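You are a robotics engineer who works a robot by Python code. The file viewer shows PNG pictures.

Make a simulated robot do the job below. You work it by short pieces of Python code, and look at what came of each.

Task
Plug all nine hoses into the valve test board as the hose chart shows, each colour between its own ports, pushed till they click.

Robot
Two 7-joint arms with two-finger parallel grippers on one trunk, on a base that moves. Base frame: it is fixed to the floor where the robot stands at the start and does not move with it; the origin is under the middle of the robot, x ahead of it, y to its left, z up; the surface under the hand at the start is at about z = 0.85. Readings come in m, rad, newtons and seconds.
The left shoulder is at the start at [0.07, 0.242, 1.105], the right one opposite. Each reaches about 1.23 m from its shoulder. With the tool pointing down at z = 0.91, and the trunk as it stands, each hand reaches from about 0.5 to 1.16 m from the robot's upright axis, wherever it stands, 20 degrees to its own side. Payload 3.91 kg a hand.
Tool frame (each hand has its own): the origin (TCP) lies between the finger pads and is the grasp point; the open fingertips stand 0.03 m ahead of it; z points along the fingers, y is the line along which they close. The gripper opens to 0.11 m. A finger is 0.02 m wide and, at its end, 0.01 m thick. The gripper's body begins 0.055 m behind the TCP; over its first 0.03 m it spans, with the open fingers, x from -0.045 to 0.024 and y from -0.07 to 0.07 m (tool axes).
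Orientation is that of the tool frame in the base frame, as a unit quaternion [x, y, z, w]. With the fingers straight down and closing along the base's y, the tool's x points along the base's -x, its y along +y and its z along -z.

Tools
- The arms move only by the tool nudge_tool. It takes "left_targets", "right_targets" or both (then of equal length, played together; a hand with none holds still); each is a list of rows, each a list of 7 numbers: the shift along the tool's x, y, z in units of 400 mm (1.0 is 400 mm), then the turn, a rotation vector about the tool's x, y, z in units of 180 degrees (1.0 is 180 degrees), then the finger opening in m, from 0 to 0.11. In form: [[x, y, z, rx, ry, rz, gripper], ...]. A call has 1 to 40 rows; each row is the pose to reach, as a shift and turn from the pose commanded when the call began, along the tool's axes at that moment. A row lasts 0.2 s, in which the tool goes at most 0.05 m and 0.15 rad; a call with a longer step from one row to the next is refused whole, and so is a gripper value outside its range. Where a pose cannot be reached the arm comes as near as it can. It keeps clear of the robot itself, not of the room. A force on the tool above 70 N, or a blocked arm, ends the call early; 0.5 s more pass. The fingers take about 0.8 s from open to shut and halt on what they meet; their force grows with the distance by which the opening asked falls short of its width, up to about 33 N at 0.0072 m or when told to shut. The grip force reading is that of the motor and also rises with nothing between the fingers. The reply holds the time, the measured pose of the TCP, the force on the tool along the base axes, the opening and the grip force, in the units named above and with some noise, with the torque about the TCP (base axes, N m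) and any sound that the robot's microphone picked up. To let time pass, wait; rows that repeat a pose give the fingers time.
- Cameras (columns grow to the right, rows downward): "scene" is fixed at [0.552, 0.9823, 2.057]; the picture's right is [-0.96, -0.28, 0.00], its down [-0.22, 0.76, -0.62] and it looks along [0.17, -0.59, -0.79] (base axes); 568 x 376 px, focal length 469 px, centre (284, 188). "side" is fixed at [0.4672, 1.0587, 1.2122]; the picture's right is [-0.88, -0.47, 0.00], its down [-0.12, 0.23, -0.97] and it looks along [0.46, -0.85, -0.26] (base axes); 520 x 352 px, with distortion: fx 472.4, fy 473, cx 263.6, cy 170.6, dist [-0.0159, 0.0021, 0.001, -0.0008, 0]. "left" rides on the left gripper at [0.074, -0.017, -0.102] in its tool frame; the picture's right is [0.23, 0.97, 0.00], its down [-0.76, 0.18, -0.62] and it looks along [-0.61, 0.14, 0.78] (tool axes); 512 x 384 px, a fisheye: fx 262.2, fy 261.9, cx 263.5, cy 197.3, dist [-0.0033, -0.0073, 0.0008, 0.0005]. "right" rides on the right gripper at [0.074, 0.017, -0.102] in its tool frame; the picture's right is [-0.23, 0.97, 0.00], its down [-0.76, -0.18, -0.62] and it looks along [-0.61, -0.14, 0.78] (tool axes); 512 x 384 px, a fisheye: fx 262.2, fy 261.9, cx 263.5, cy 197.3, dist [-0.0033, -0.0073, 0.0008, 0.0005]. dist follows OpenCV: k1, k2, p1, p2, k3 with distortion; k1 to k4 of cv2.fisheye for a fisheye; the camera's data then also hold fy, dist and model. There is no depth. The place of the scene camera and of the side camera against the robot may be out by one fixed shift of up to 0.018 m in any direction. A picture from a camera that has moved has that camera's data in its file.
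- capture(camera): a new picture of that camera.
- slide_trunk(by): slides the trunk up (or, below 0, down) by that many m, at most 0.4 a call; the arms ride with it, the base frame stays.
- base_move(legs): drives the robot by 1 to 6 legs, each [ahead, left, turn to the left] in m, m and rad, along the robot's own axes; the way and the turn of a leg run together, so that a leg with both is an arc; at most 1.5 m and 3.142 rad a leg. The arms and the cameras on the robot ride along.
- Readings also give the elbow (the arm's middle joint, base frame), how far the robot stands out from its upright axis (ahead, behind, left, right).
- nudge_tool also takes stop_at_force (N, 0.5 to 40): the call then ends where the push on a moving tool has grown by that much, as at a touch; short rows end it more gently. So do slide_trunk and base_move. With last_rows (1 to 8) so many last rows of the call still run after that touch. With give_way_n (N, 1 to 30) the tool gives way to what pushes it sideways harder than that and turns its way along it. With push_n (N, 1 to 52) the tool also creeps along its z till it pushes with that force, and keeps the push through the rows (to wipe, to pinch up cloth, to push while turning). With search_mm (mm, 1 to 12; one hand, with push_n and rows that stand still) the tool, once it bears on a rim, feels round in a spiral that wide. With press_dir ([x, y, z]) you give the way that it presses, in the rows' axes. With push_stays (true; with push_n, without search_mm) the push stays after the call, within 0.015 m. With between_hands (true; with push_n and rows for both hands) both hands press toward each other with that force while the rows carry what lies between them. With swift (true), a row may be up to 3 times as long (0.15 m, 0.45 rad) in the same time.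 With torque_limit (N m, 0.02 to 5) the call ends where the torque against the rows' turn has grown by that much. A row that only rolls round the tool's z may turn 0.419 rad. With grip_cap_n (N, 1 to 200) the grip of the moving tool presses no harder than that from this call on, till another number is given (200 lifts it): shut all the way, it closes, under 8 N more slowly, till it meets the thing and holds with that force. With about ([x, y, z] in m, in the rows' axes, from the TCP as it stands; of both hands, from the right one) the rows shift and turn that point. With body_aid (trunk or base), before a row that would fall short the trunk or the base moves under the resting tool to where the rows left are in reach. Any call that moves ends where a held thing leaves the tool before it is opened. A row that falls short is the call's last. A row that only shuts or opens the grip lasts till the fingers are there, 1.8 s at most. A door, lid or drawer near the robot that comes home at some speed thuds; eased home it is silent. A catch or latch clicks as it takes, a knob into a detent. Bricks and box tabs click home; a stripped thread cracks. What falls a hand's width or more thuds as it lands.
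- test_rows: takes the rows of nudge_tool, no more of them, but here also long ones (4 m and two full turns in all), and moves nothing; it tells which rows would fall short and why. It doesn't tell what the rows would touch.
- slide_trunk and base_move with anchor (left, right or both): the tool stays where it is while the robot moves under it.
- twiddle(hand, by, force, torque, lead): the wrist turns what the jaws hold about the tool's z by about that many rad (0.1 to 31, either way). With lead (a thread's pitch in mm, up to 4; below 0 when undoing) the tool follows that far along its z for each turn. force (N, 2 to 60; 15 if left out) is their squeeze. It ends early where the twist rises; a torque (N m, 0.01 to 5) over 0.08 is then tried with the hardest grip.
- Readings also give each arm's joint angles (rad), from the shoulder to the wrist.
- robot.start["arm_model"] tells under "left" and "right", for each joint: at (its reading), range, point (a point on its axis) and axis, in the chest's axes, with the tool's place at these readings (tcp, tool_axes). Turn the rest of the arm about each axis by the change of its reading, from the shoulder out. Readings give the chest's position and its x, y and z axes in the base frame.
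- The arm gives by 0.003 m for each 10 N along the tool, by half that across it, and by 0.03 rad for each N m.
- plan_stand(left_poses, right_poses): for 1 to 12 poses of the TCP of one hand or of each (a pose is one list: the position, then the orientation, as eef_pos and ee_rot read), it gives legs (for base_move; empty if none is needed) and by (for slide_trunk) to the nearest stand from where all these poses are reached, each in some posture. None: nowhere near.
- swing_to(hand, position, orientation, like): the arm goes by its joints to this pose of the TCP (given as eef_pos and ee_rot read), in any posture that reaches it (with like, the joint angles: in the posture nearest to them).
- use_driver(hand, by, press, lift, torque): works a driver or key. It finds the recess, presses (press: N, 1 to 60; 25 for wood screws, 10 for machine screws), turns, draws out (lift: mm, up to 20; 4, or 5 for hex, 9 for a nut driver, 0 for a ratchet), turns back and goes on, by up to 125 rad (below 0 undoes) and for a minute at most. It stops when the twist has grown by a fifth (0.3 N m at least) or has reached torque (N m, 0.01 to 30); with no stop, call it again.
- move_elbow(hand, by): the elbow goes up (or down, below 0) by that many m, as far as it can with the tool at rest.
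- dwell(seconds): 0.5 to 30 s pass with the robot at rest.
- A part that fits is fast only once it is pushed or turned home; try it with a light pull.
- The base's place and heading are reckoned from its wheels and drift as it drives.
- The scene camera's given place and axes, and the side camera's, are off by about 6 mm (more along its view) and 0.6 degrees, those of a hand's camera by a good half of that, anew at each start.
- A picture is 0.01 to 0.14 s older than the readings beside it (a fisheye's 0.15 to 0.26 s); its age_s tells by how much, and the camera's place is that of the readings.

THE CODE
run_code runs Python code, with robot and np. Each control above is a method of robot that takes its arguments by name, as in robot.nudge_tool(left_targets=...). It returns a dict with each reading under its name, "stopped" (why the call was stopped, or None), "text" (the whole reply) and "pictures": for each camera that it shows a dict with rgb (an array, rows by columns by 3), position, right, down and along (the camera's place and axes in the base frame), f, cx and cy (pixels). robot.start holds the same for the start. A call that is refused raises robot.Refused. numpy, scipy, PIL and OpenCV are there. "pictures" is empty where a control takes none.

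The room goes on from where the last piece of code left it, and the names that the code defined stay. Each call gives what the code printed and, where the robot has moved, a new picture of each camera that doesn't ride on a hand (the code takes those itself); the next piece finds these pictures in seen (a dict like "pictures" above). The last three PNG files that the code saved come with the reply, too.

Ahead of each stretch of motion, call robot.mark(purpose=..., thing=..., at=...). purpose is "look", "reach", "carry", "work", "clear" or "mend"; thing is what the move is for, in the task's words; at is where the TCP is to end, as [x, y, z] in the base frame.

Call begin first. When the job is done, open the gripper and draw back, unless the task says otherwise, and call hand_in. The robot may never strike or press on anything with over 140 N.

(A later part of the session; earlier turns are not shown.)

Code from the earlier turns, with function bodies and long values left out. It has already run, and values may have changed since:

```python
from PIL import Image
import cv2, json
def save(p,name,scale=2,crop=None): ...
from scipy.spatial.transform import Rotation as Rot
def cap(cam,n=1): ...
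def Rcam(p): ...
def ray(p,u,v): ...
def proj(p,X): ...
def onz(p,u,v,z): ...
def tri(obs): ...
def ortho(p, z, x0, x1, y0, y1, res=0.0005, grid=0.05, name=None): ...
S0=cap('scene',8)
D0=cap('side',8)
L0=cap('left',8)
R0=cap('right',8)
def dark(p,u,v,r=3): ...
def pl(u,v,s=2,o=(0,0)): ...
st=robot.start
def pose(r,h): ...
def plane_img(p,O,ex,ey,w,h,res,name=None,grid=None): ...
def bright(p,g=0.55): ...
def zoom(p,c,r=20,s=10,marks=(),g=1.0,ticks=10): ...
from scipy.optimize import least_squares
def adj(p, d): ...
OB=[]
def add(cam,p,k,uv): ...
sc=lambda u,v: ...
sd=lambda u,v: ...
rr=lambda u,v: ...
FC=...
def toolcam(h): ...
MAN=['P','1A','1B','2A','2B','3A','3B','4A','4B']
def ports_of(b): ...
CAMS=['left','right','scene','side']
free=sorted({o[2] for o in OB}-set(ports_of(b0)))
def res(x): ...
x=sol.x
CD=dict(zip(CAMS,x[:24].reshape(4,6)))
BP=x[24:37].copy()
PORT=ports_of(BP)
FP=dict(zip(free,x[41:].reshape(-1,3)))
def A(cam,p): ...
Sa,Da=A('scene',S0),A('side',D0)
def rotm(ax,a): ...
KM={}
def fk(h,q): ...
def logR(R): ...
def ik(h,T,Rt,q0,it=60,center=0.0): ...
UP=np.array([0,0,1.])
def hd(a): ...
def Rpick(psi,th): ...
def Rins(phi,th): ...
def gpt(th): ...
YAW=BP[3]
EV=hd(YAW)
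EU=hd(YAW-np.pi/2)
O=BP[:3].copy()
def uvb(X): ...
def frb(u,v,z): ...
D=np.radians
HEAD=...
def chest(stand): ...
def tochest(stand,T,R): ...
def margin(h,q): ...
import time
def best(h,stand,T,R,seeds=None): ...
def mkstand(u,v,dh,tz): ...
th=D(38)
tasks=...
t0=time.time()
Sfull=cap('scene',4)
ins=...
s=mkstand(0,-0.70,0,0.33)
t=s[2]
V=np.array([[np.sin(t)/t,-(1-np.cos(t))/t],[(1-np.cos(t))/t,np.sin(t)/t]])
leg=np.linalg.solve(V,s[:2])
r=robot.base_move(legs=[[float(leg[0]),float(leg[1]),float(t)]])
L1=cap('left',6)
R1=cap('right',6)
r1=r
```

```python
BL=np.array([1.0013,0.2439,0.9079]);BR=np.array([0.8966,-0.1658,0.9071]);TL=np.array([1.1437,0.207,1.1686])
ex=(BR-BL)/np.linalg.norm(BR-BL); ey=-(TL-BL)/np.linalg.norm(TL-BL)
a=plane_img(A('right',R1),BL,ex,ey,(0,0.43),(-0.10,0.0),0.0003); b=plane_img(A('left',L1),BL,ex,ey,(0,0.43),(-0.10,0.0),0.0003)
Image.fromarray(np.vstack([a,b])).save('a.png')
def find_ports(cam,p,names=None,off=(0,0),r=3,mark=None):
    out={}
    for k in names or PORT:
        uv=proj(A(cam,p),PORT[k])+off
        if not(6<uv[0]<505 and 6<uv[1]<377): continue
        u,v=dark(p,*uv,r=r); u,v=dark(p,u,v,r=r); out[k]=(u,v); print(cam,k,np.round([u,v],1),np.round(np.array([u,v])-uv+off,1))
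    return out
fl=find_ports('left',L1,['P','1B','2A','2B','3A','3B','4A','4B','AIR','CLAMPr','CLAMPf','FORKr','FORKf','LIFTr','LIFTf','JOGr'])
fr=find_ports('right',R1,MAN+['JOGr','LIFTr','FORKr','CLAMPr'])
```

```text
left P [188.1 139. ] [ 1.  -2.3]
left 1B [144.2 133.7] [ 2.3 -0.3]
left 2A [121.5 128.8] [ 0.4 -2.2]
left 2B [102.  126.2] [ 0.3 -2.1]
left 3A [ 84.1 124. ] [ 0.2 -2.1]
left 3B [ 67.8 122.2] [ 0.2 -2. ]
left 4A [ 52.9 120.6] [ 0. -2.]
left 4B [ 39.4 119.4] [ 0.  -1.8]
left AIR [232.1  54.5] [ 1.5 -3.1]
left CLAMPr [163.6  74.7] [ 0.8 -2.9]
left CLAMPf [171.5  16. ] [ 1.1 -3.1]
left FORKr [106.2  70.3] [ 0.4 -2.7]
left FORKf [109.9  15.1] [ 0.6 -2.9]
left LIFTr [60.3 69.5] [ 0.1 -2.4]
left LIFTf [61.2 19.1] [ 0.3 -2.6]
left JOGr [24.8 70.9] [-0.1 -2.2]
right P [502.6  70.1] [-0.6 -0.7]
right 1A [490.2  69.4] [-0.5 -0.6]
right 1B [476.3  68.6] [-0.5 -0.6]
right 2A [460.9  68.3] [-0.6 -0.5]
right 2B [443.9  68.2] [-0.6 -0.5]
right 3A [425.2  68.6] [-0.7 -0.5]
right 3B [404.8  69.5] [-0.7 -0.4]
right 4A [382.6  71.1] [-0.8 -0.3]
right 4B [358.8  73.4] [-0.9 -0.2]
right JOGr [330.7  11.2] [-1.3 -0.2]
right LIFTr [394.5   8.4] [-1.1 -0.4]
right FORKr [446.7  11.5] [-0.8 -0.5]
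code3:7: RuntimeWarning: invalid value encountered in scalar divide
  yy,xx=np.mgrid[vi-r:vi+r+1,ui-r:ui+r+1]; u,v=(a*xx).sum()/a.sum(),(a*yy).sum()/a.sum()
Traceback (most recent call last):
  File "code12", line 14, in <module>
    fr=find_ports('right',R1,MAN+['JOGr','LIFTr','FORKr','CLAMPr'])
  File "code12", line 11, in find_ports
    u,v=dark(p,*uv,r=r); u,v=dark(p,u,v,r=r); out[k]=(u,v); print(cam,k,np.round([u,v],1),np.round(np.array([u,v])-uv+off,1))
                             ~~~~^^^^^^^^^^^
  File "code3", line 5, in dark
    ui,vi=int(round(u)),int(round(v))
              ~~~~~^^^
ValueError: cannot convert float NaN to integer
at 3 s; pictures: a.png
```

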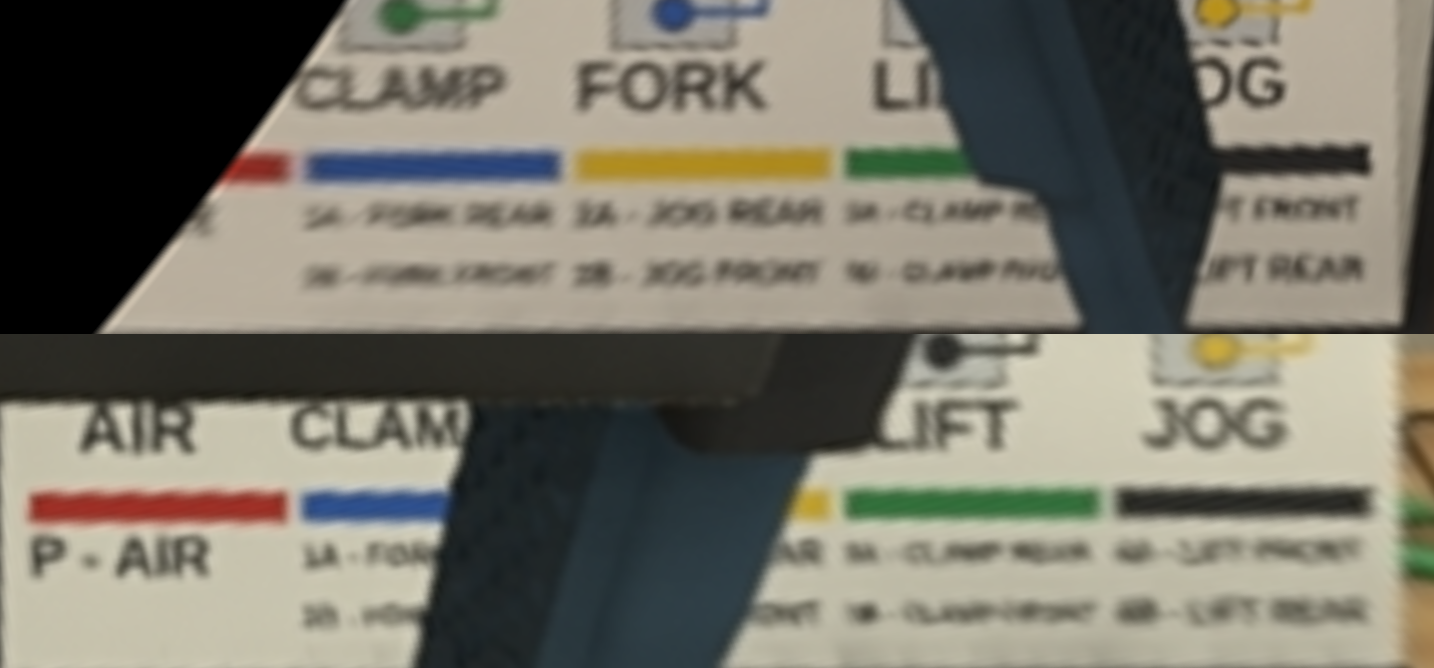

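```python
fr=find_ports('right',R1,MAN+['JOGr','LIFTr','FORKr'])
del fl['1B']
r=robot.slide_trunk(by=0.33,anchor='right'); print(r['text'])
L2=cap('left',6); R2=cap('right',6)
save(L2,'l.png')
```

```text
right P [502.6  70.1] [-0.6 -0.7]
right 1A [490.2  69.4] [-0.5 -0.6]
right 1B [476.3  68.6] [-0.5 -0.6]
right 2A [460.9  68.3] [-0.6 -0.5]
right 2B [443.9  68.2] [-0.6 -0.5]
right 3A [425.2  68.6] [-0.7 -0.5]
right 3B [404.8  69.5] [-0.7 -0.4]
right 4A [382.6  71.1] [-0.8 -0.3]
right 4B [358.8  73.4] [-0.9 -0.2]
right JOGr [330.7  11.2] [-1.3 -0.2]
right LIFTr [394.5   8.4] [-1.1 -0.4]
right FORKr [446.7  11.5] [-0.8 -0.5]
t: 8.1
left_eef_pos: [0.8199, 0.3091, 1.4622]
left_ee_rot: [0.122, 0.993, 0.0, 0.0]
left_ft_force: [-0.4, 0.1, 0.0]
left_moment: [-0.01, -0.02, 0.02]
left_gripper_width: 0.1098
left_gripper_force: 0.0
left_joint angles: [1.527, 0.899, -1.026, 2.143, -1.307, 2.009, -1.847]
left_elbow: [0.7579, 0.7564, 1.4367]
right_eef_pos: [0.7822, -0.1962, 1.1485]
right_ee_rot: [0.122, 0.993, 0.0, 0.0]
right_ft_force: [-0.9, -1.2, -0.5]
right_moment: [0.0, -0.01, -0.04]
right_gripper_width: 0.1102
right_gripper_force: 0.0
right_joint angles: [1.201, 0.991, -1.293, 2.03, -1.772, 1.625, -2.136]
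right_elbow: [0.3856, -0.5108, 1.3255]
trunk travel left (down, up): [-0.88, 0.06]
robot x, y, heading: [0.1843, 0.2317, -0.244]
stands out: [0.745, 0.27, 0.738, 0.765]
chest position: [0.1945, 0.2331, 1.4329]
chest axes: [[0.9702, -0.242, -0.0089], [0.242, 0.9703, 0.0003], [0.0085, -0.0024, 1.0]]
at 8 s; pictures: scene, side, l.png
```

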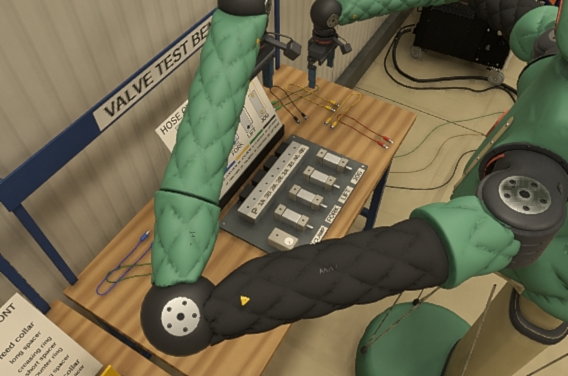

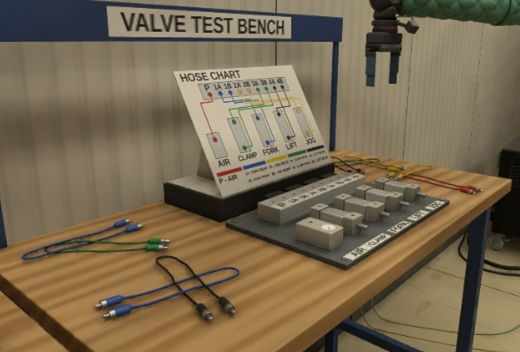

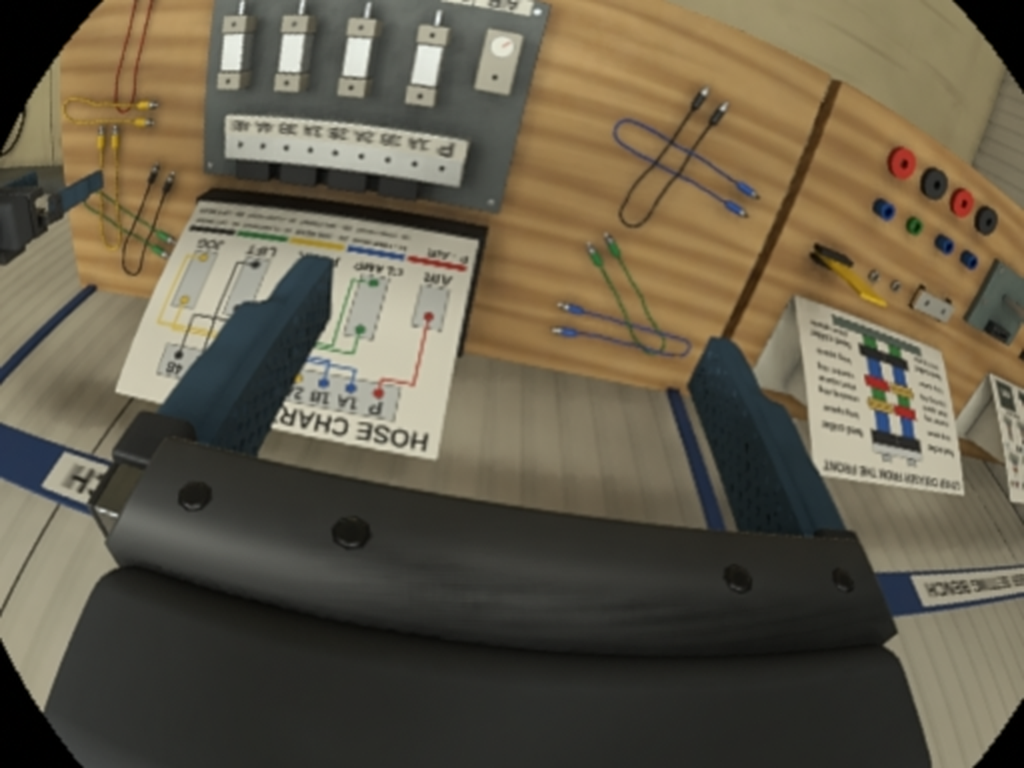

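```python
ps=[robot.capture(camera='right') for _ in range(4)]
for q in ps: print(q['pictures']['right']['position'],q['pictures']['right']['along'],q['text'][:200],q['taken'])
VIEWS=[]
def addview(cam,p,pts,epoch=1,sig=0.25): VIEWS.append(dict(cam=cam,p={k:v for k,v in p.items() if k!='rgb'},pts=dict(pts),ep=epoch,sig=sig))
for cam,p in (('left',L0),('right',R0),('scene',S0),('side',D0)):
    addview(cam,p,{k:(u,v) for c,pp,k,u,v in OB if c==cam},0)
addview('left',L1,fl); addview('right',R1,fr)
fl2=find_ports('left',L2,MAN+['AIR','CLAMPr','CLAMPf','FORKr','FORKf','LIFTr','LIFTf','JOGr'],off=(0.5,-1.2),r=2)
fr2=find_ports('right',R2,MAN+['JOGr','LIFTr','FORKr'],r=3)
addview('left',L2,fl2); addview('right',R2,fr2)
EXTRA=[]  # (port, measured position, sigma)
def ep_apply(p,e):
    q=dict(p); Rz=rotm(UP,e[2]); q['position']=Rz@(p['position']-[0.8,0,0])+[0.8+e[0],e[1],0]
    for k in ('right','down','along'): q[k]=Rz@p[k]
    return q
E0=np.zeros(3); FG=x[37:40].copy(); ZP=x[40]
def BA(verbose=True):
    global CD,BP,PORT,FP,E0,FG,ZP,O,YAW,EU,EV
    nv=len(VIEWS); nf=len(free)
    def unpack(x): return x[:24].reshape(4,6),x[24:37],x[37:40],x[40],x[41:44],x[44:44+3*nf].reshape(-1,3),x[44+3*nf:].reshape(-1,6)
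    def res(x,parts=False):
        cd,bp,fg,zt,e0,fp,vn=unpack(x); cd=dict(zip(CAMS,cd)); P=ports_of(bp); P.update(zip(free,fp)); r=[]; pr=[]
        for V,n in zip(VIEWS,vn):
            p=adj(V['p'],cd[V['cam']]+(n if V['cam'] in KM else 0))
            if V['ep']==0: p=ep_apply(p,e0)
            ks=list(V['pts']); d=proj(p,np.array([P[k] for k in ks]))-np.array([V['pts'][k] for k in ks]); pr.append(d)
            r.append((d/np.array([0.5 if k in free else V['sig'] for k in ks])[:,None]).ravel())
        tc={h:adj(toolcam(h),cd[h]) for h in KM}
        for h,w,s,xs,u,v in FC: r.append((proj(tc[h],[xs*fg[0],s*(w/2+fg[1]),fg[2]])-[u,v])/0.7)
        for c in CAMS:
            s=(0.0025,0.004) if c in KM else (0.012,0.007); r+=[cd[c][:3]/s[0],cd[c][3:]/s[1]]
        r+=[(fg-[0.01,0,0.03])/[0.001,0.002,0.002],np.array([(P[k][2]-zt)/0.001 for k in free if not k.startswith('sc')]),[bp[12]/0.002],e0/0.01,(vn/np.array([0.0005]*3+[0.0015]*3)).ravel()]
        for k,X,sg in EXTRA: r.append((P[k]-X)/sg)
        return pr if parts else np.concatenate(r)
    x0=np.r_[np.concatenate([CD[c] for c in CAMS]),BP,FG,ZP,E0,np.concatenate([FP[k] for k in free]),np.zeros(6*nv)]
    sol=least_squares(res,x0,loss='soft_l1',x_scale=0.01,max_nfev=25)
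    cd,BP,FG,ZP,E0,fp,vn=unpack(sol.x); CD=dict(zip(CAMS,cd)); PORT=ports_of(BP); FP.update(zip(free,fp))
    YAW=BP[3]; EV=hd(YAW); EU=hd(YAW-np.pi/2); O=BP[:3].copy()
    if verbose:
        print('cost',sol.cost); print(cd); print('BP',BP,'FG',FG,'ZP',ZP,'E0',E0)
        for V,d,n in zip(VIEWS,res(sol.x,True),vn): print(V['cam'],len(d),'rms %.2f max %.2f'%(np.sqrt((d**2).mean()),np.abs(d).max()),n)
def A(cam,p):
    q=adj(p,CD[cam]); return q if cam in KM else ep_apply(q,E0)
t0=time.time(); BA(); print(time.time()-t0)
ortho(A('right',R2),ZP,0.70,0.90,-0.42,-0.22,res=0.00025,grid=0.02,name='a.png'); print(FP['Y1a'],FP['Y1b'])
```

```text
[ 0.7164 -0.1615  1.251 ] [ 0.5526 -0.2831 -0.7839] taken 
[ 0.7164 -0.1615  1.251 ] [ 0.5526 -0.2831 -0.7839] taken 
[ 0.7164 -0.1615  1.251 ] [ 0.5526 -0.2831 -0.7839] taken 
[ 0.7164 -0.1615  1.251 ] [ 0.5526 -0.2831 -0.7839] taken 
left P [220.5  83.8] [ 0.1 -0.9]
left 1A [206.8  81.5] [ 0.  -0.8]
left 1B [193.4  79.6] [-0.  -0.7]
left 2A [180.2  77.7] [-0.1 -0.8]
left 2B [167.2  76. ] [-0.2 -0.8]
left 3A [154.7  74.6] [-0.2 -0.8]
left 3B [142.6  73.5] [-0.2 -0.7]
left 4A [131.   72.6] [-0.2 -0.6]
left 4B [119.6  71.9] [-0.3 -0.5]
left AIR [246.9  38.3] [ 0.2 -1.1]
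left CLAMPr [209.6  47.6] [-0.1 -1.1]
left CLAMPf [215.7  17.2] [ 0.  -1.1]
left FORKr [175.   43.5] [-0.2 -0.9]
left FORKf [180.   13.4] [-0.1 -1. ]
left LIFTr [142.8  41. ] [-0.3 -0.8]
left LIFTf [146.6  11.6] [-0.3 -1. ]
left JOGr [113.5  40.2] [-0.3 -0.7]
right P [502.7  70.6] [-0.  -1.1]
right 1A [490.3  69.8] [ 0.1 -1.2]
right 1B [476.4  69.2] [-0.  -1.1]
right 2A [461.   68.8] [-0.1 -1.1]
right 2B [444.   68.7] [-0.2 -1.2]
right 3A [425.3  69. ] [-0.3 -1.2]
right 3B [404.8  69.9] [-0.4 -1.2]
right 4A [382.6  71.5] [-0.5 -1.2]
right 4B [358.8  73.8] [-0.7 -1.2]
right JOGr [330.7  11.5] [-1.1 -1.3]
right LIFTr [394.5   8.6] [-0.8 -1.4]
right FORKr [446.9  11.8] [-0.4 -1.4]
cost 40.32613678972335
[[ 0.0009 -0.0013 -0.0008 -0.0001  0.0026  0.0002]
 [-0.0008 -0.0017  0.0027 -0.0023 -0.0009 -0.0044]
 [ 0.0016 -0.0119  0.0008  0.0006 -0.0084 -0.0065]
 [-0.0022 -0.0167  0.0016  0.0001  0.0027  0.002 ]]
BP [ 0.8646  0.0619  0.9011 -0.2432  0.0359  0.0896 -0.0102 -0.0896 -0.1693 -0.1845 -0.1295  0.0001  0.    ] FG [0.0095 0.002  0.0285] ZP 0.8599550831026197 E0 [-0.0031 -0.0002  0.0024]
left 23 rms 0.25 max 0.76 [ 0.0004  0.     -0.0003 -0.0001  0.0003  0.0003]
right 25 rms 0.08 max 0.25 [-0.0002  0.0003  0.0001 -0.0014 -0.0007  0.0003]
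scene 35 rms 0.22 max 1.12 [ 0. -0. -0. -0.  0.  0.]
side 16 rms 0.58 max 3.16 [ 0. -0. -0. -0. -0.  0.]
left 15 rms 0.05 max 0.10 [-0.0005  0.0001  0.0004 -0.0009 -0.0003 -0.0007]
right 12 rms 0.06 max 0.12 [-0.     -0.0003 -0.0004  0.0018  0.0006  0.    ]
left 17 rms 0.04 max 0.11 [ 0.0001 -0.0001 -0.      0.0007  0.0003  0.0005]
right 12 rms 0.05 max 0.13 [ 0.0002 -0.0001  0.0002 -0.0004 -0.0001 -0.0006]
3.0730910301208496
[ 0.7336 -0.2654  0.8602] [ 0.7588 -0.28    0.8602]
at 8 s; pictures: a.png
```

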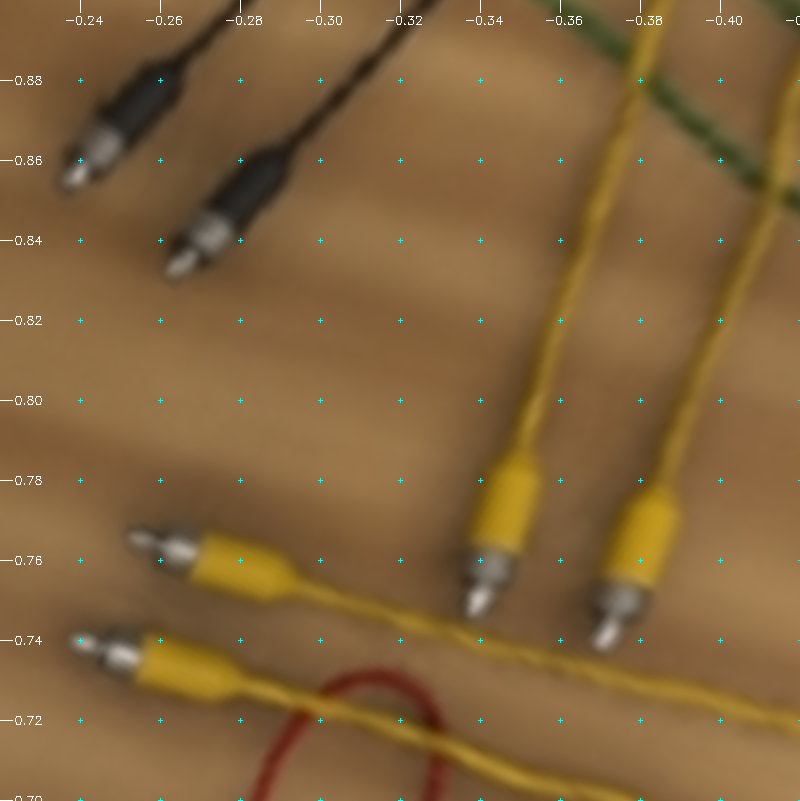

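```python
for rr_,pp in ((st,(L0,R0)),(r1,(L1,R1)),(r,(L2,R2))):
    for h,p in zip(('left','right'),pp):
        T,Rm=pose(rr_,h); print(h,Rm.T@(p['position']-T), logR(Rcam(toolcam(h)).T@Rm.T@Rcam(p)))
LAST=r
from scipy.interpolate import PchipInterpolator
from scipy.spatial.transform import Slerp, RotationSpline
def cur(h): return pose(LAST,h)
def path(h,wps,vmax=0.042,wmax=0.135,about=np.zeros(3),start=None,ease=True):
    """wps: list of (point, R, grip); point is of the tool-fixed point 'about'. Returns absolute rows (T,R,g)."""
    T0,R0_=start[:2] if start else cur(h); g0=start[2] if start else GRIP[h]
    P=[T0+R0_@about]+[np.array(w[0],float) for w in wps]; Rs=[R0_]+[w[1] for w in wps]; G=[g0]+[w[2] for w in wps]
    d=[max(np.linalg.norm(P[i+1]-P[i])/vmax,np.linalg.norm(logR(Rs[i].T@Rs[i+1]))/wmax,0.3) for i in range(len(wps))]
    s=np.r_[0,np.cumsum(d)]; fp=PchipInterpolator(s,np.array(P)); sl=Slerp(s,Rot.from_matrix(np.array(Rs)))
    ss=np.linspace(0,s[-1],400); Rr=sl(ss); Tt=fp(ss)-Rr.apply(about)
    c=np.maximum(np.linalg.norm(np.diff(Tt,axis=0),axis=1)/vmax,(Rr[:-1].inv()*Rr[1:]).magnitude()/wmax); c=np.r_[0,np.cumsum(c+1e-9)]
    n=max(1,int(np.ceil(c[-1]+(1.3 if ease and c[-1]>1 else 0))))
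    w=np.ones(n)
    if ease and n>=3: w[0]=0.5; w[-1]=0.3; 
    if ease and n>=5: w[-2]=0.8
    si=np.interp(np.cumsum(w)/w.sum()*c[-1],c,ss); Rr=sl(np.clip(si,0,s[-1]))
    return [(fp(a)-Rk.apply(about),Rk.as_matrix(),float(np.clip(np.interp(a,s,G),0,0.11))) for a,Rk in zip(si,Rr)]
def rel(h,rows):
    T0,R0_=cur(h); return [[float(v) for v in np.r_[R0_.T@(T-T0)/0.4,logR(R0_.T@R)/np.pi,g]] for T,R,g in rows]
GRIP={'left':0.11,'right':0.11}
def brief(r,hs=('left','right')):
    for h in hs:
        T,R=pose(r,h); print(h,'pos',T,'F',r[h+'_ft_force'],'M',r[h+'_moment'],'w',r[h+'_gripper_width'],'gf',r[h+'_gripper_force'],'q',np.round(r[h+'_joint angles'],2))
    extra=[l for l in r['text'].split('\n') if not any(l.startswith(s) for s in ('left_','right_','trunk travel','robot x','stands out','chest'))]
    print('  stopped:',r['stopped'],'|',' ; '.join(extra),'| chest z',r['chest position'][2])
def run(h,rows,quiet=False,**kw):
    global LAST
    while rows:
        part,rows=rows[:40],rows[40:]
        LAST=robot.nudge_tool(**{h+'_targets':rel(h,part)},**kw); GRIP[h]=part[-1][2]
        if LAST['stopped']: break
    if not quiet:
        brief(LAST,(h,)); T,R=cur(h); print('  err mm',np.round((T-part[-1][0])*1e3,1),'rot',logR(R@part[-1][1].T))
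    return LAST
def test(h,rows):
    if len(rows)>40: rows=[rows[i] for i in np.linspace(0,len(rows)-1,40).round().astype(int)]
    t=robot.test_rows(**{h+'_targets':rel(h,rows)})['text']; print(len(rows),'rows:',t); return t
TH=D(38); ZT=ZP-0.006
C=np.array([0.7336,-0.2654,ZP]); psi=D(75.5); Rg=Rpick(psi,TH); g=gpt(TH)
rows=path('right',[(C+[0,0,0.03],Rg,0.03)],about=g); t=test('right',rows)
```

```text
left [ 0.0731 -0.0182 -0.1002] [-0.0005 -0.0003 -0.001 ]
right [ 0.074   0.0179 -0.1017] [ 0.0002  0.0013 -0.0009]
left [ 0.0738 -0.0173 -0.1017] [0.0016 0.0007 0.0007]
right [ 0.0721  0.0162 -0.1006] [ 0.0009 -0.0001 -0.0018]
left [ 0.0734 -0.0187 -0.1019] [0.001  0.0014 0.0002]
right [ 0.0722  0.0177 -0.1025] [ 0.0033  0.001  -0.0012]
15 rows: every row is in reach
at 8 s; pictures: scene, side
```

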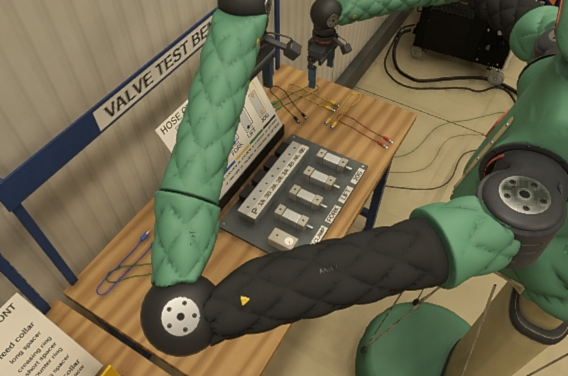

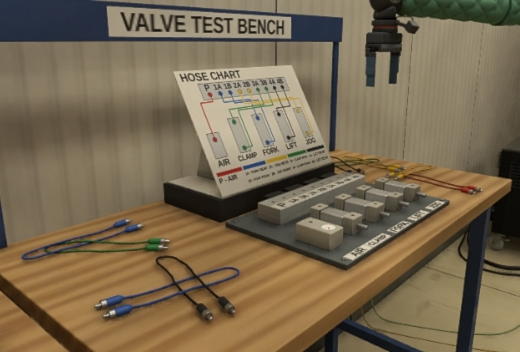

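```python
for i in range(3):
    t=robot.test_rows(right_targets=rel('right',rows[:2])); print(t.keys(), t.get('right_eef_pos'))
    print(robot.capture(camera='right')['pictures']['right']['position'])
print([m for m in dir(robot) if not m.startswith('_')])
```

```text
dict_keys(['stopped', 'text', 'every row is in reach', 'pictures']) None
[ 0.7164 -0.1615  1.251 ]
dict_keys(['stopped', 'text', 'every row is in reach', 'pictures']) None
[ 0.7164 -0.1615  1.251 ]
dict_keys(['stopped', 'text', 'every row is in reach', 'pictures']) None
[ 0.7164 -0.1615  1.251 ]
['Refused', 'start']
at 8 s; pictures: scene, side
```

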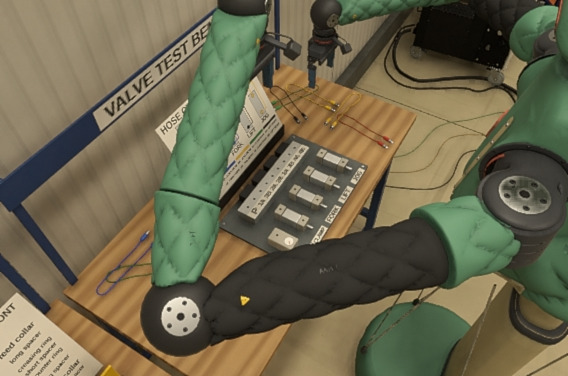

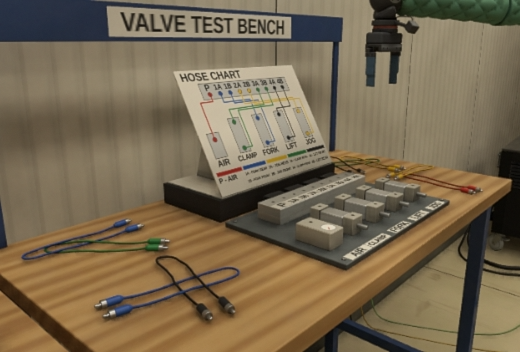

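```python
def campose(h,p):
    tc=toolcam(h); R=Rcam(p)@Rcam(tc).T; return p['position']-R@tc['position'],R
def blend(ps,ws):
    ws=np.array(ws,float)/sum(ws); R0_=ps[0][1]
    return sum(w*p[0] for w,p in zip(ws,ps)), Rot.from_rotvec(sum(w*logR(p[1]@R0_.T) for w,p in zip(ws,ps))).as_matrix()@R0_
EST={'left':blend([pose(LAST,'left'),campose('left',L2)],[1,1]),'right':blend([pose(LAST,'right'),campose('right',R2)],[1,1])}
def cur(h): return EST[h]
PIC={}
def update(h,pred=None,w=0,n=3):
    p=cap(h,n); m=[pose(LAST,h),campose(h,p)]; mm=blend(m,[1,1])
    if pred is not None and np.linalg.norm(pred[0]-mm[0])<0.003 and np.linalg.norm(logR(pred[1]@mm[1].T))<0.015: EST[h]=blend([mm,pred],[2,w])
    else: EST[h]=mm
    p['raw']={k:p[k] for k in ('position','right','down','along')}
    T,R=EST[h]; tc=toolcam(h); p['position']=T+R@tc['position']; p['right'],p['down'],p['along']=(R@Rcam(tc)).T
    PIC[h]=p; return mm
def run(h,rows,quiet=False,**kw):
    global LAST
    while rows:
        part,rows=rows[:40],rows[40:]
        d=np.linalg.norm(part[-1][0]-cur(h)[0])+0.2*np.linalg.norm(logR(part[-1][1]@cur(h)[1].T))
        LAST=robot.nudge_tool(**{h+'_targets':rel(h,part)},**kw); GRIP[h]=part[-1][2]
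        ok=not LAST['stopped'] and 'push_n' not in kw and 'give_way_n' not in kw
        mm=update(h,part[-1][:2] if ok else None,4 if d<0.06 else 1)
        if LAST['stopped']: break
    if not quiet:
        brief(LAST,(h,)); print('  err mm',np.round((mm[0]-part[-1][0])*1e3,1),'rot',logR(mm[1]@part[-1][1].T))
    return LAST
def fl3(v): return [round(float(a),4) for a in v]
rows=path('right',[(C+[0,0,0.025],Rg,0.019)],about=g)
robot.mark(purpose='reach',thing='yellow hose plug',at=fl3(C-Rg@g))
run('right',rows)
p=PIC['right']; save(p,'r.png')
ortho(A('right',p),ZP,C[0]-0.05,C[0]+0.05,C[1]-0.05,C[1]+0.05,res=0.000125,grid=0.01,name='a.png')
```

```text
right pos [ 0.7292 -0.2817  0.9082] F [0.2, 0.5, 0.5] M [0.01, 0.02, 0.04] w 0.0189 gf 0.0 q [ 0.63  1.13 -1.13  1.66 -0.98  0.92 -1.58]
  stopped: None | t: 12.8 ; right joints allow a turn about the tool's z of: [5.236, -1.396] | chest z 1.4358
  err mm [0.2 0.7 1.5] rot [-0.0008  0.0029  0.0018]
at 13 s; pictures: scene, side, r.png, a.png
```

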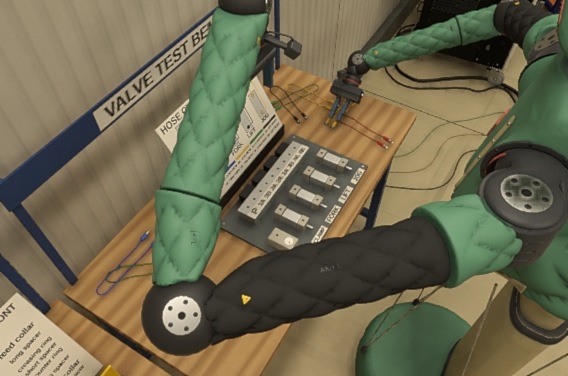

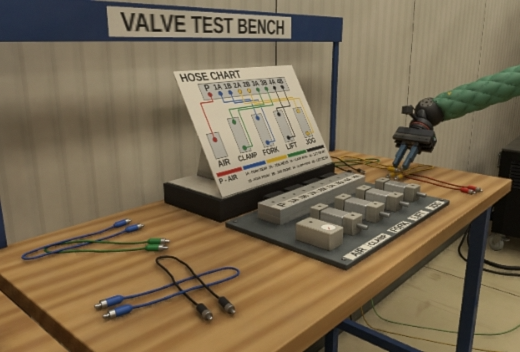

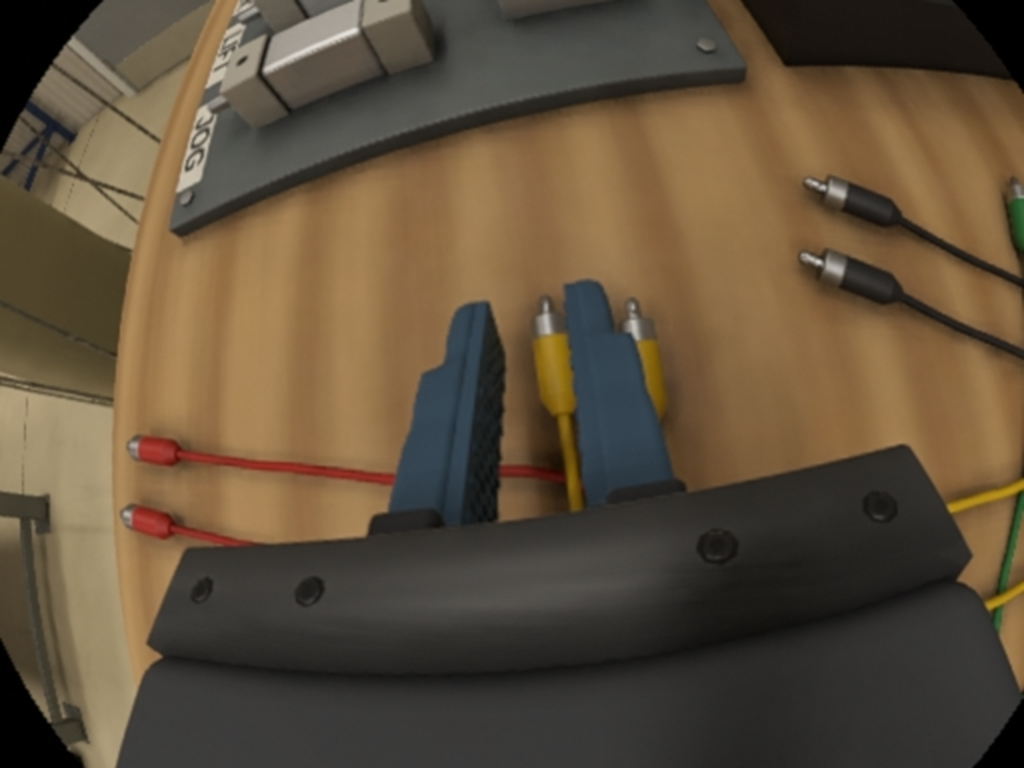

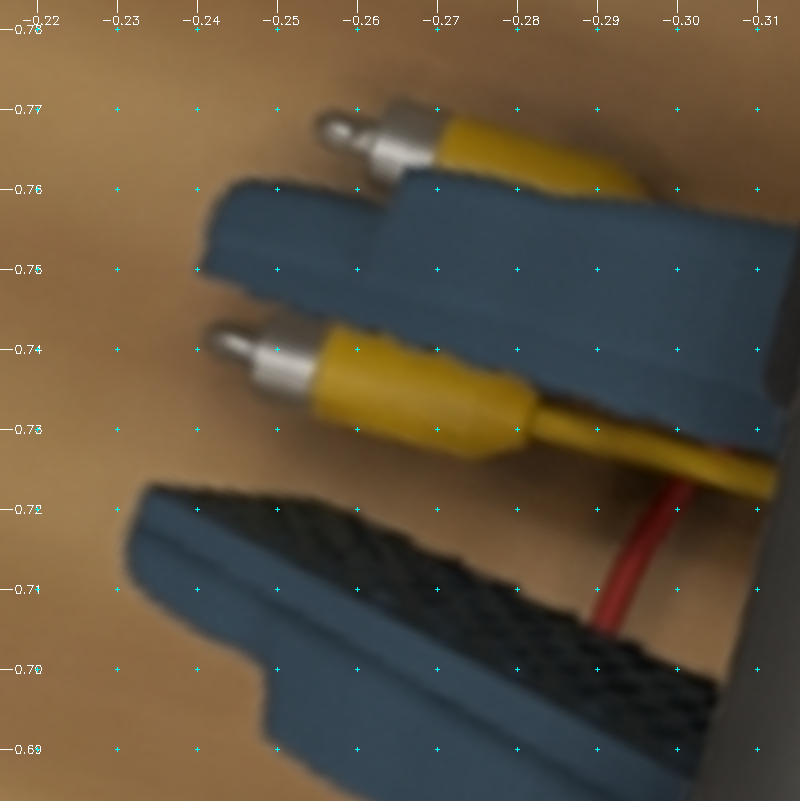

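```python
p=cap('right',6); P3=dict(PIC['right']); P3['rgb']=p['rgb']; pa=A('right',P3); T,R=cur('right')
tc=adj(toolcam('right'),CD['right'])
mk=[proj(tc,[xs*FG[0],s*(0.0189/2+FG[1]),FG[2]]) for s in(1,-1) for xs in (1,-1)]; print(np.round(mk,1))
a=zoom(P3,(270,170),r=50,s=8,marks=mk+[proj(pa,FP['Y1a'])],g=0.7)
b=zoom(P3,(425,120),r=50,s=8,marks=[proj(pa,FP[k]) for k in ('K2a','K2b')],g=0.7)
Image.fromarray(np.hstack([a,b])).save('a.png')
find_ports('right',P3,['JOGf']); print(proj(pa,FP['scRR']),proj(pa,PORT['JOGr']))
a=zoom(R2,(205,70),r=25,s=16,g=0.7); b=zoom(R2,(250,130),r=25,s=16,g=0.7); Image.fromarray(np.hstack([a,b])).save('b.png')
```

```text
[[282.8 142. ]
 [288.9 170.7]
 [242.  150.3]
 [250.7 177.9]]
right JOGf [120.6  29.9] [0.9 1.4]
[349.703   21.7689] [191.0807  -3.0712]
at 13 s; pictures: a.png, b.png
```

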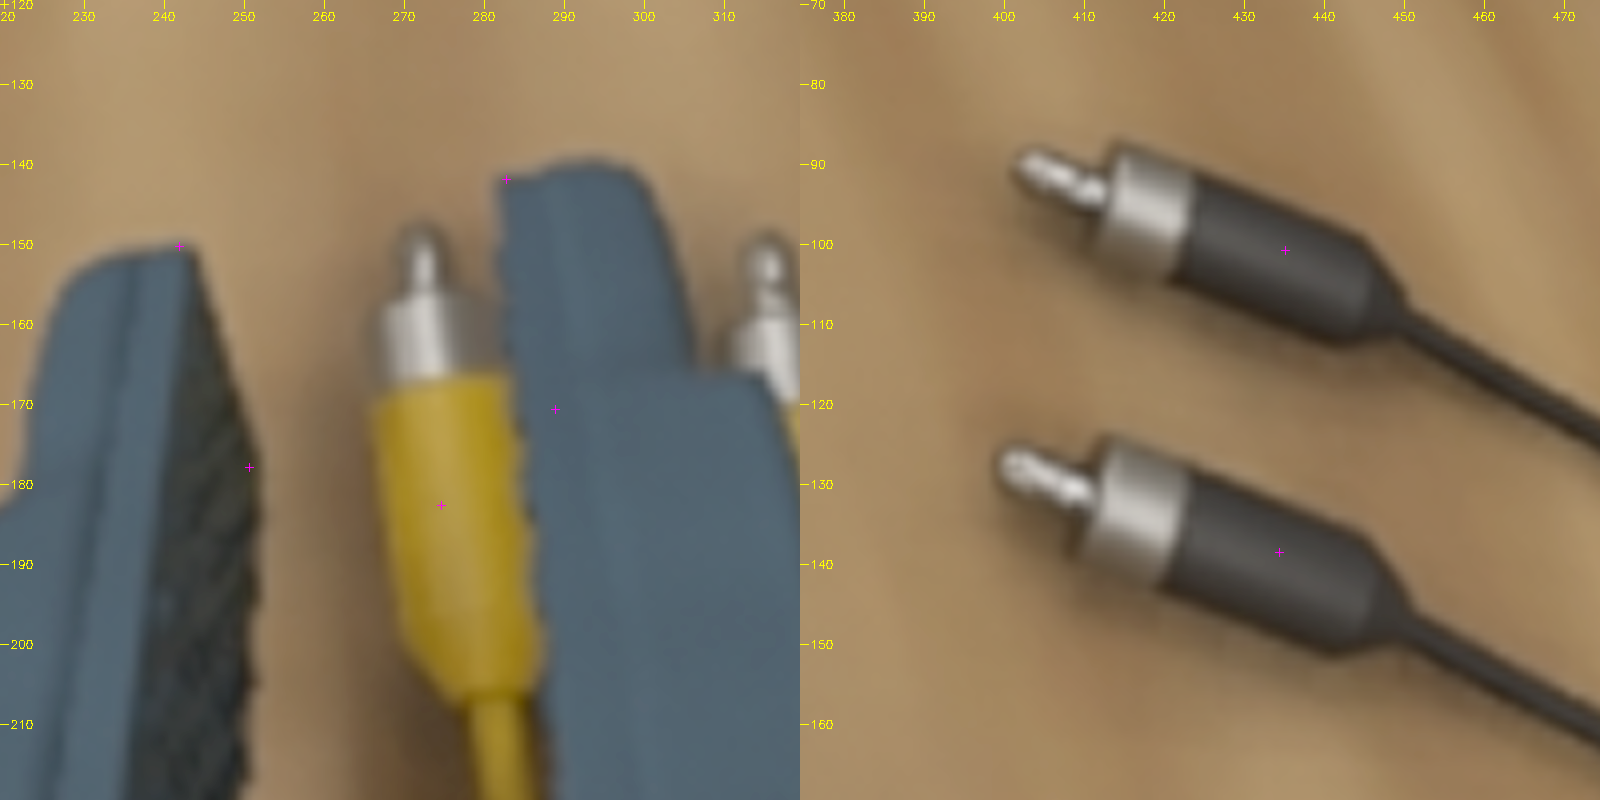

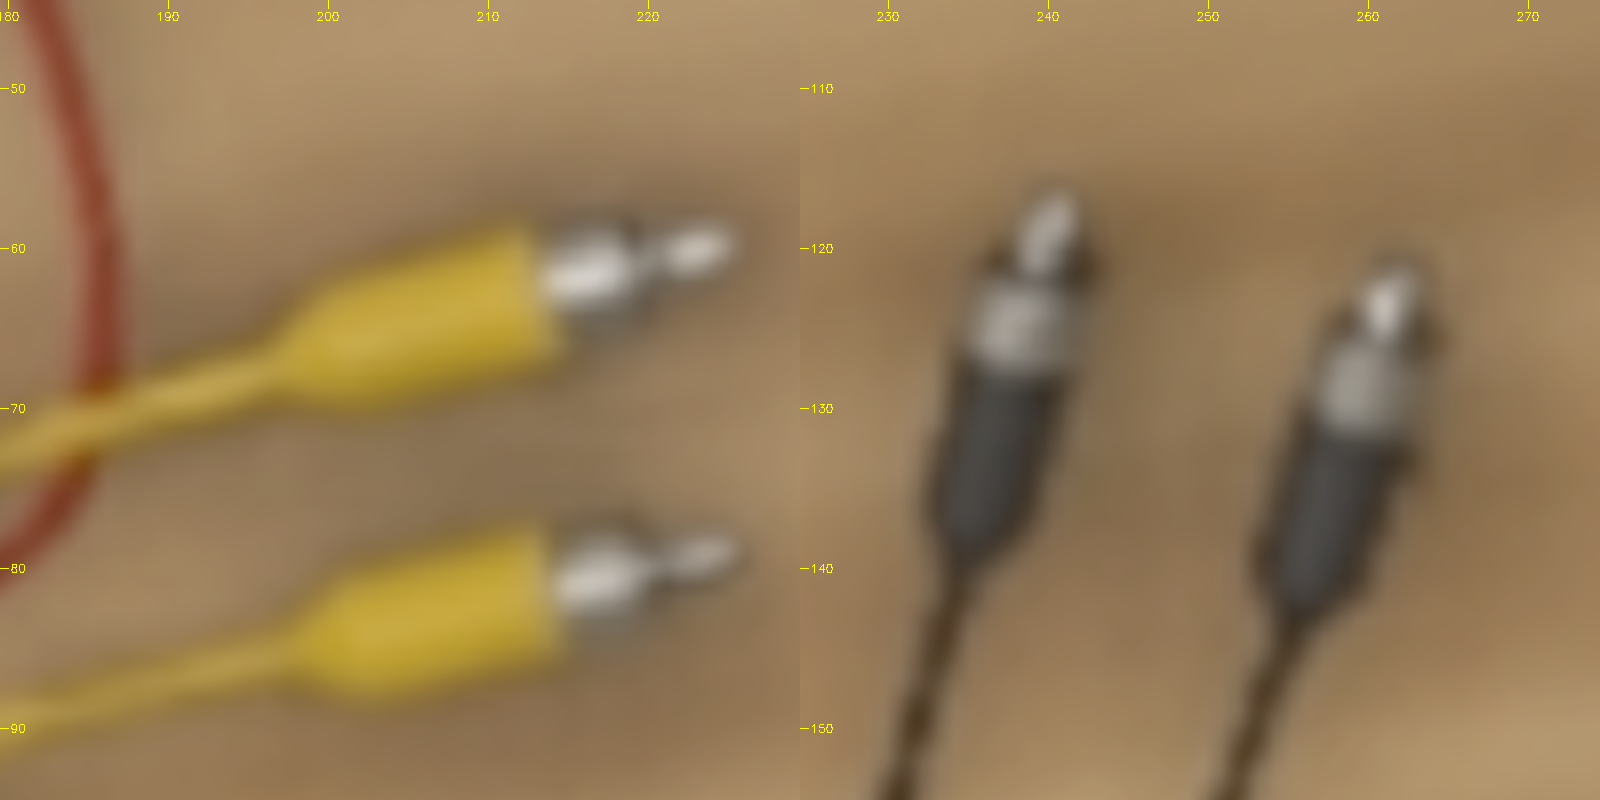

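```python
FC+=[('right',0.0189,1,1,281.8,141.8),('right',0.0189,-1,1,243.5,150.2),('right',0.0189,-1,-1,252,177)]
addview('right',P3,{'JOGf':(120.6,29.9),'K2a':(435,102.6),'K2b':(434.8,140.4),'Y1a':(276.3,186),'scRR':pl(706,45)})
BA(); ZT=ZP-0.006
def plug_outline(p,F,a):
    # F: centre of the boot's front edge, a: axis toward the tip. returns polylines in pixels
    v=F-p['position']; n=np.cross(a,v); n/=np.linalg.norm(n)
    prof=[(-0.0255,0.0028),(-0.0195,0.006),(0,0.006),(0,0.0058),(0.007,0.0058),(0.007,0.0025),(0.0145,0.0025),(0.016,0.001)]
    pts=[F+s*a+r*n for s,r in prof]+[F+s*a-r*n for s,r in prof[::-1]]
    m=np.cross(n,a); m*=np.sign(-m@v)
    arc=lambda s,r:[F+s*a+r*(np.cos(t)*n+np.sin(t)*m) for t in np.linspace(0,np.pi,9)]
    return [proj(p,np.array(pts+pts[:1])),proj(p,np.array(arc(0,0.006))),proj(p,np.array(arc(0.007,0.0058)))]
def zoomo(p,c,lines,r=40,s=10,marks=(),g=0.7):
    im=zoom(p,c,r,s,marks,g); u0,v0=int(round(c[0]))-r,int(round(c[1]))-r
    for l in lines:
        cv2.polylines(im,[np.round(((l-[u0,v0]+.5)*s-.5)*16).astype(np.int32)],False,(0,255,255),1,cv2.LINE_AA,4)
    return im
pa=A('right',P3)
tail=onz(pa,281.3,205.5,ZP); tip=onz(pa,272.2,147.5,ZP); a=(tip-tail)/np.linalg.norm(tip-tail); print(tail,tip,np.linalg.norm(tip-tail),np.degrees(np.arctan2(a[1],a[0])))
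F=tip-0.016*a
Image.fromarray(zoomo(P3,(275,178),plug_outline(pa,F,a))).save('a.png')
```

```text
cost 45.47048996016762
[[ 0.0009 -0.0019  0.0015  0.0001  0.0022  0.0006]
 [-0.0008 -0.0021  0.0048 -0.0016 -0.0017 -0.0042]
 [-0.0002 -0.0107  0.0012  0.0004 -0.0079 -0.0062]
 [-0.0038 -0.0145  0.0015 -0.      0.0031  0.0021]]
BP [ 0.8653  0.0616  0.8984 -0.2438  0.0359  0.0897 -0.0102 -0.0897 -0.1695 -0.1848 -0.1296  0.0001  0.0001] FG [0.0094 0.0013 0.0292] ZP 0.8572825171039556 E0 [-0.0035 -0.0004  0.0023]
left 23 rms 0.25 max 0.73 [ 0.0005  0.     -0.0003 -0.0001  0.0003  0.0003]
right 25 rms 0.21 max 1.12 [-0.0003  0.0002  0.0002 -0.0014 -0.0006  0.0003]
scene 35 rms 0.23 max 1.13 [ 0.  0.  0.  0. -0.  0.]
side 16 rms 0.58 max 3.15 [ 0. -0. -0.  0.  0. -0.]
left 15 rms 0.05 max 0.10 [-0.0005  0.0001  0.0004 -0.0007 -0.0002 -0.0006]
right 12 rms 0.06 max 0.13 [-0.0001 -0.0004 -0.0004  0.002   0.0005 -0.0001]
left 17 rms 0.04 max 0.10 [ 0.0001 -0.0001 -0.0001  0.0007  0.0002  0.0005]
right 12 rms 0.05 max 0.14 [ 0.0001 -0.0001  0.0003 -0.0002 -0.0002 -0.0008]
right 5 rms 0.22 max 0.45 [ 0.0001 -0.0001 -0.0002  0.0003 -0.0002  0.0003]
[ 0.7315 -0.2799  0.8573] [ 0.7421 -0.2397  0.8573] 0.04160833364533577 75.34319372639357
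at 13 s; pictures: a.png
```

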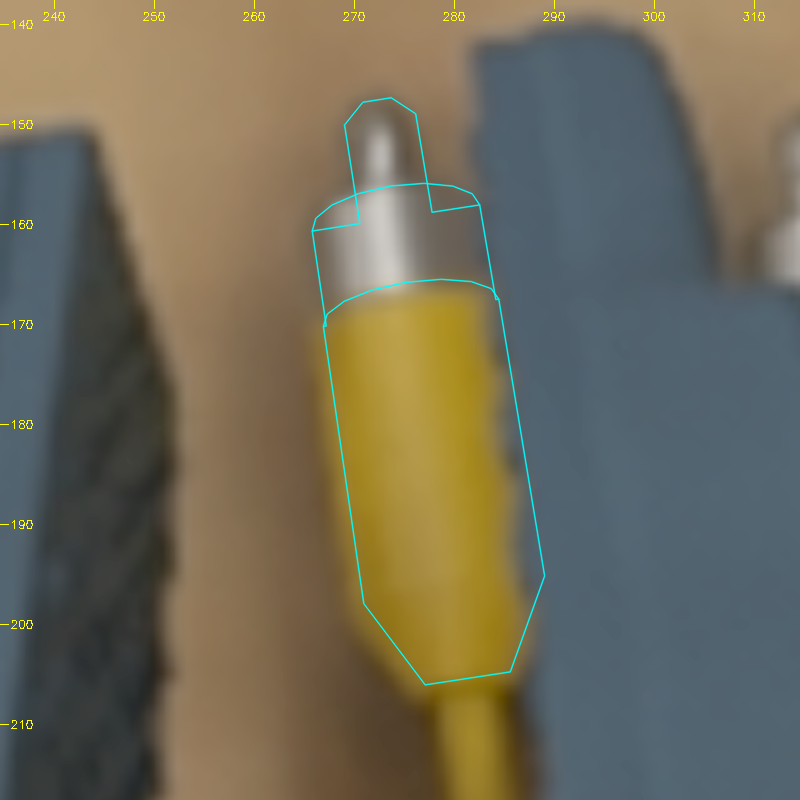

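```python
G=F-0.0105*a; psi=np.arctan2(a[1],a[0]); Rg=Rpick(psi,TH); print(G)
rows=path('right',[(G+[0,0,0.004],Rg,0.019)],about=g,vmax=0.015)
rows+=[(G+[0,0,0.004-0.0006*i]-Rg@g,Rg,0.019) for i in range(1,15)]
run('right',rows,stop_at_force=3)
T,R=cur('right'); print('g z',(T+R@g), 'low corner',(T+R@[-0.0095,0,0.03])[2])
Image.fromarray(zoomo(PIC['right'],(270,175),plug_outline(A('right',PIC['right']),F,a),r=50,s=8)).save('a.png')
```

```text
[ 0.7354 -0.2653  0.8573]
right pos [ 0.7308 -0.2824  0.8763] F [-0.5, -0.8, 0.3] M [-0.03, -0.01, -0.01] w 0.0189 gf 0.2 q [ 0.6   1.1  -1.13  1.61 -0.98  0.92 -1.62]
  stopped: stopped in row 17 (right hand): the force on the tool changed by as much as was asked; the commanded pose now lies on the row's line, as far along as the tool got | t: 17.3 ; right joints allow a turn about the tool's z of: [5.236, -1.396] ; stopped in row 17 (right hand): the force on the tool changed by as much as was asked; the commanded pose now lies on the row's line, as far along as the tool got | chest z 1.4357
  err mm [ 0.7 -0.9  2.2] rot [-0.0011  0.0031  0.0031]
g z [ 0.7359 -0.2662  0.855 ] low corner 0.8497441090622055
at 17 s; pictures: scene, side, a.png
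```

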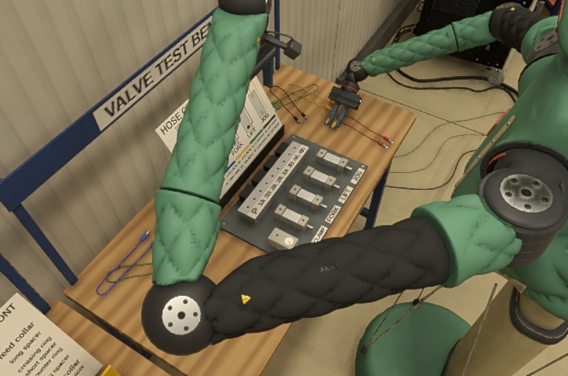

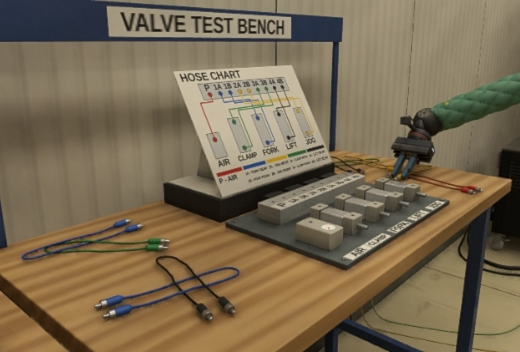

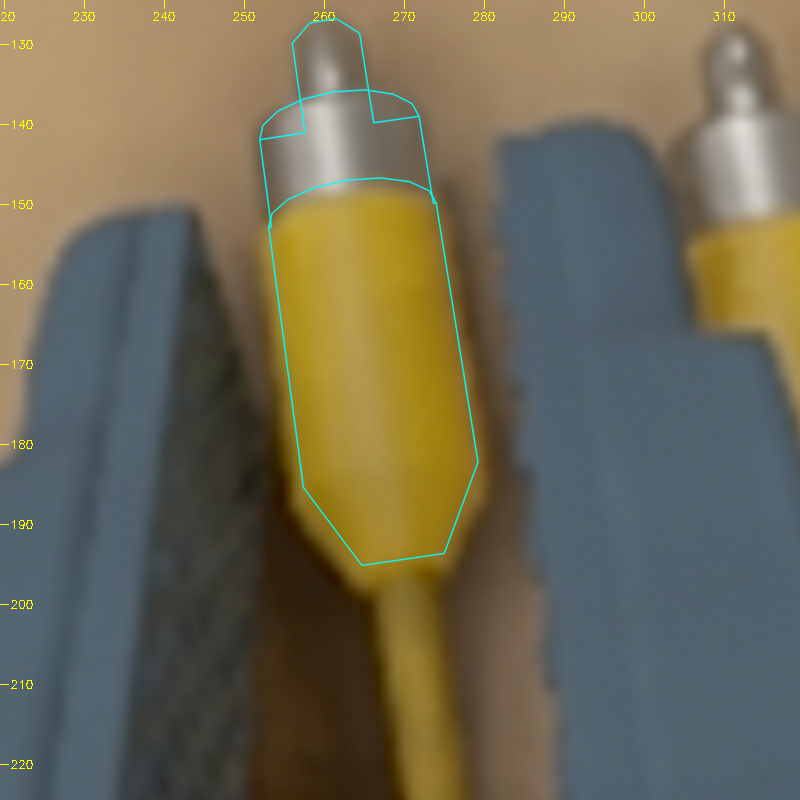

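```python
ZT=0.8503; ZP=0.8568
def plug_outline(p,F,a):
    v=F-p['position']; n=np.cross(a,v); n/=np.linalg.norm(n)
    prof=[(-0.0262,0.0032),(-0.020,0.0065),(0,0.0065),(0,0.006),(0.007,0.006),(0.007,0.0026),(0.0148,0.0026),(0.0168,0.001)]
    pts=[F+s*a+r*n for s,r in prof]+[F+s*a-r*n for s,r in prof[::-1]]
    m=np.cross(n,a); m*=np.sign(-m@v)
    arc=lambda s,r:[F+s*a+r*(np.cos(t)*n+np.sin(t)*m) for t in np.linspace(0,np.pi,9)]
    return [proj(p,np.array(pts+pts[:1])),proj(p,np.array(arc(0,0.0065))),proj(p,np.array(arc(0.007,0.006)))]
T,R=cur('right')
run('right',[(T+[0,0,0.0003],R,0.0)])
T,R=cur('right'); Ft=R.T@(F-0.0007*a-T); Ft[1]=0; at=np.array([np.sin(TH),0,np.cos(TH)]); print(Ft)
def TC(h): return adj(toolcam(h),CD[h])
Pg=cap('right',6)
Image.fromarray(zoomo(Pg,(265,165),plug_outline(TC('right'),Ft,at),r=45,s=10)).save('a.png')
tipt=Ft+0.0168*at
Ri=Rins(YAW,TH)
rows=path('right',[(T+R@tipt+[0,0,0.05],R,0),(PORT['JOGr']+[0,0,0.045]+0.05*EU,Slerp([0,1],Rot.from_matrix([R,Ri]))(0.7).as_matrix(),0),(PORT['JOGr']+[0,0,0.02],Ri,0)],about=tipt)
t=test('right',rows)
```

```text
right pos [ 0.7303 -0.282   0.8765] F [-0.9, -0.4, 1.2] M [0.06, 0.02, 0.04] w 0.0111 gf 32.9 q [ 0.6   1.1  -1.13  1.61 -0.98  0.92 -1.62]
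  stopped: None | t: 17.9 ; right joints allow a turn about the tool's z of: [5.236, -1.396] | chest z 1.4358
  err mm [-1.4  0.2 -0.7] rot [0.0022 0.0021 0.0014]
[0.0029 0.     0.0337]
19 rows: every row is in reach
at 18 s; pictures: scene, side, a.png
```

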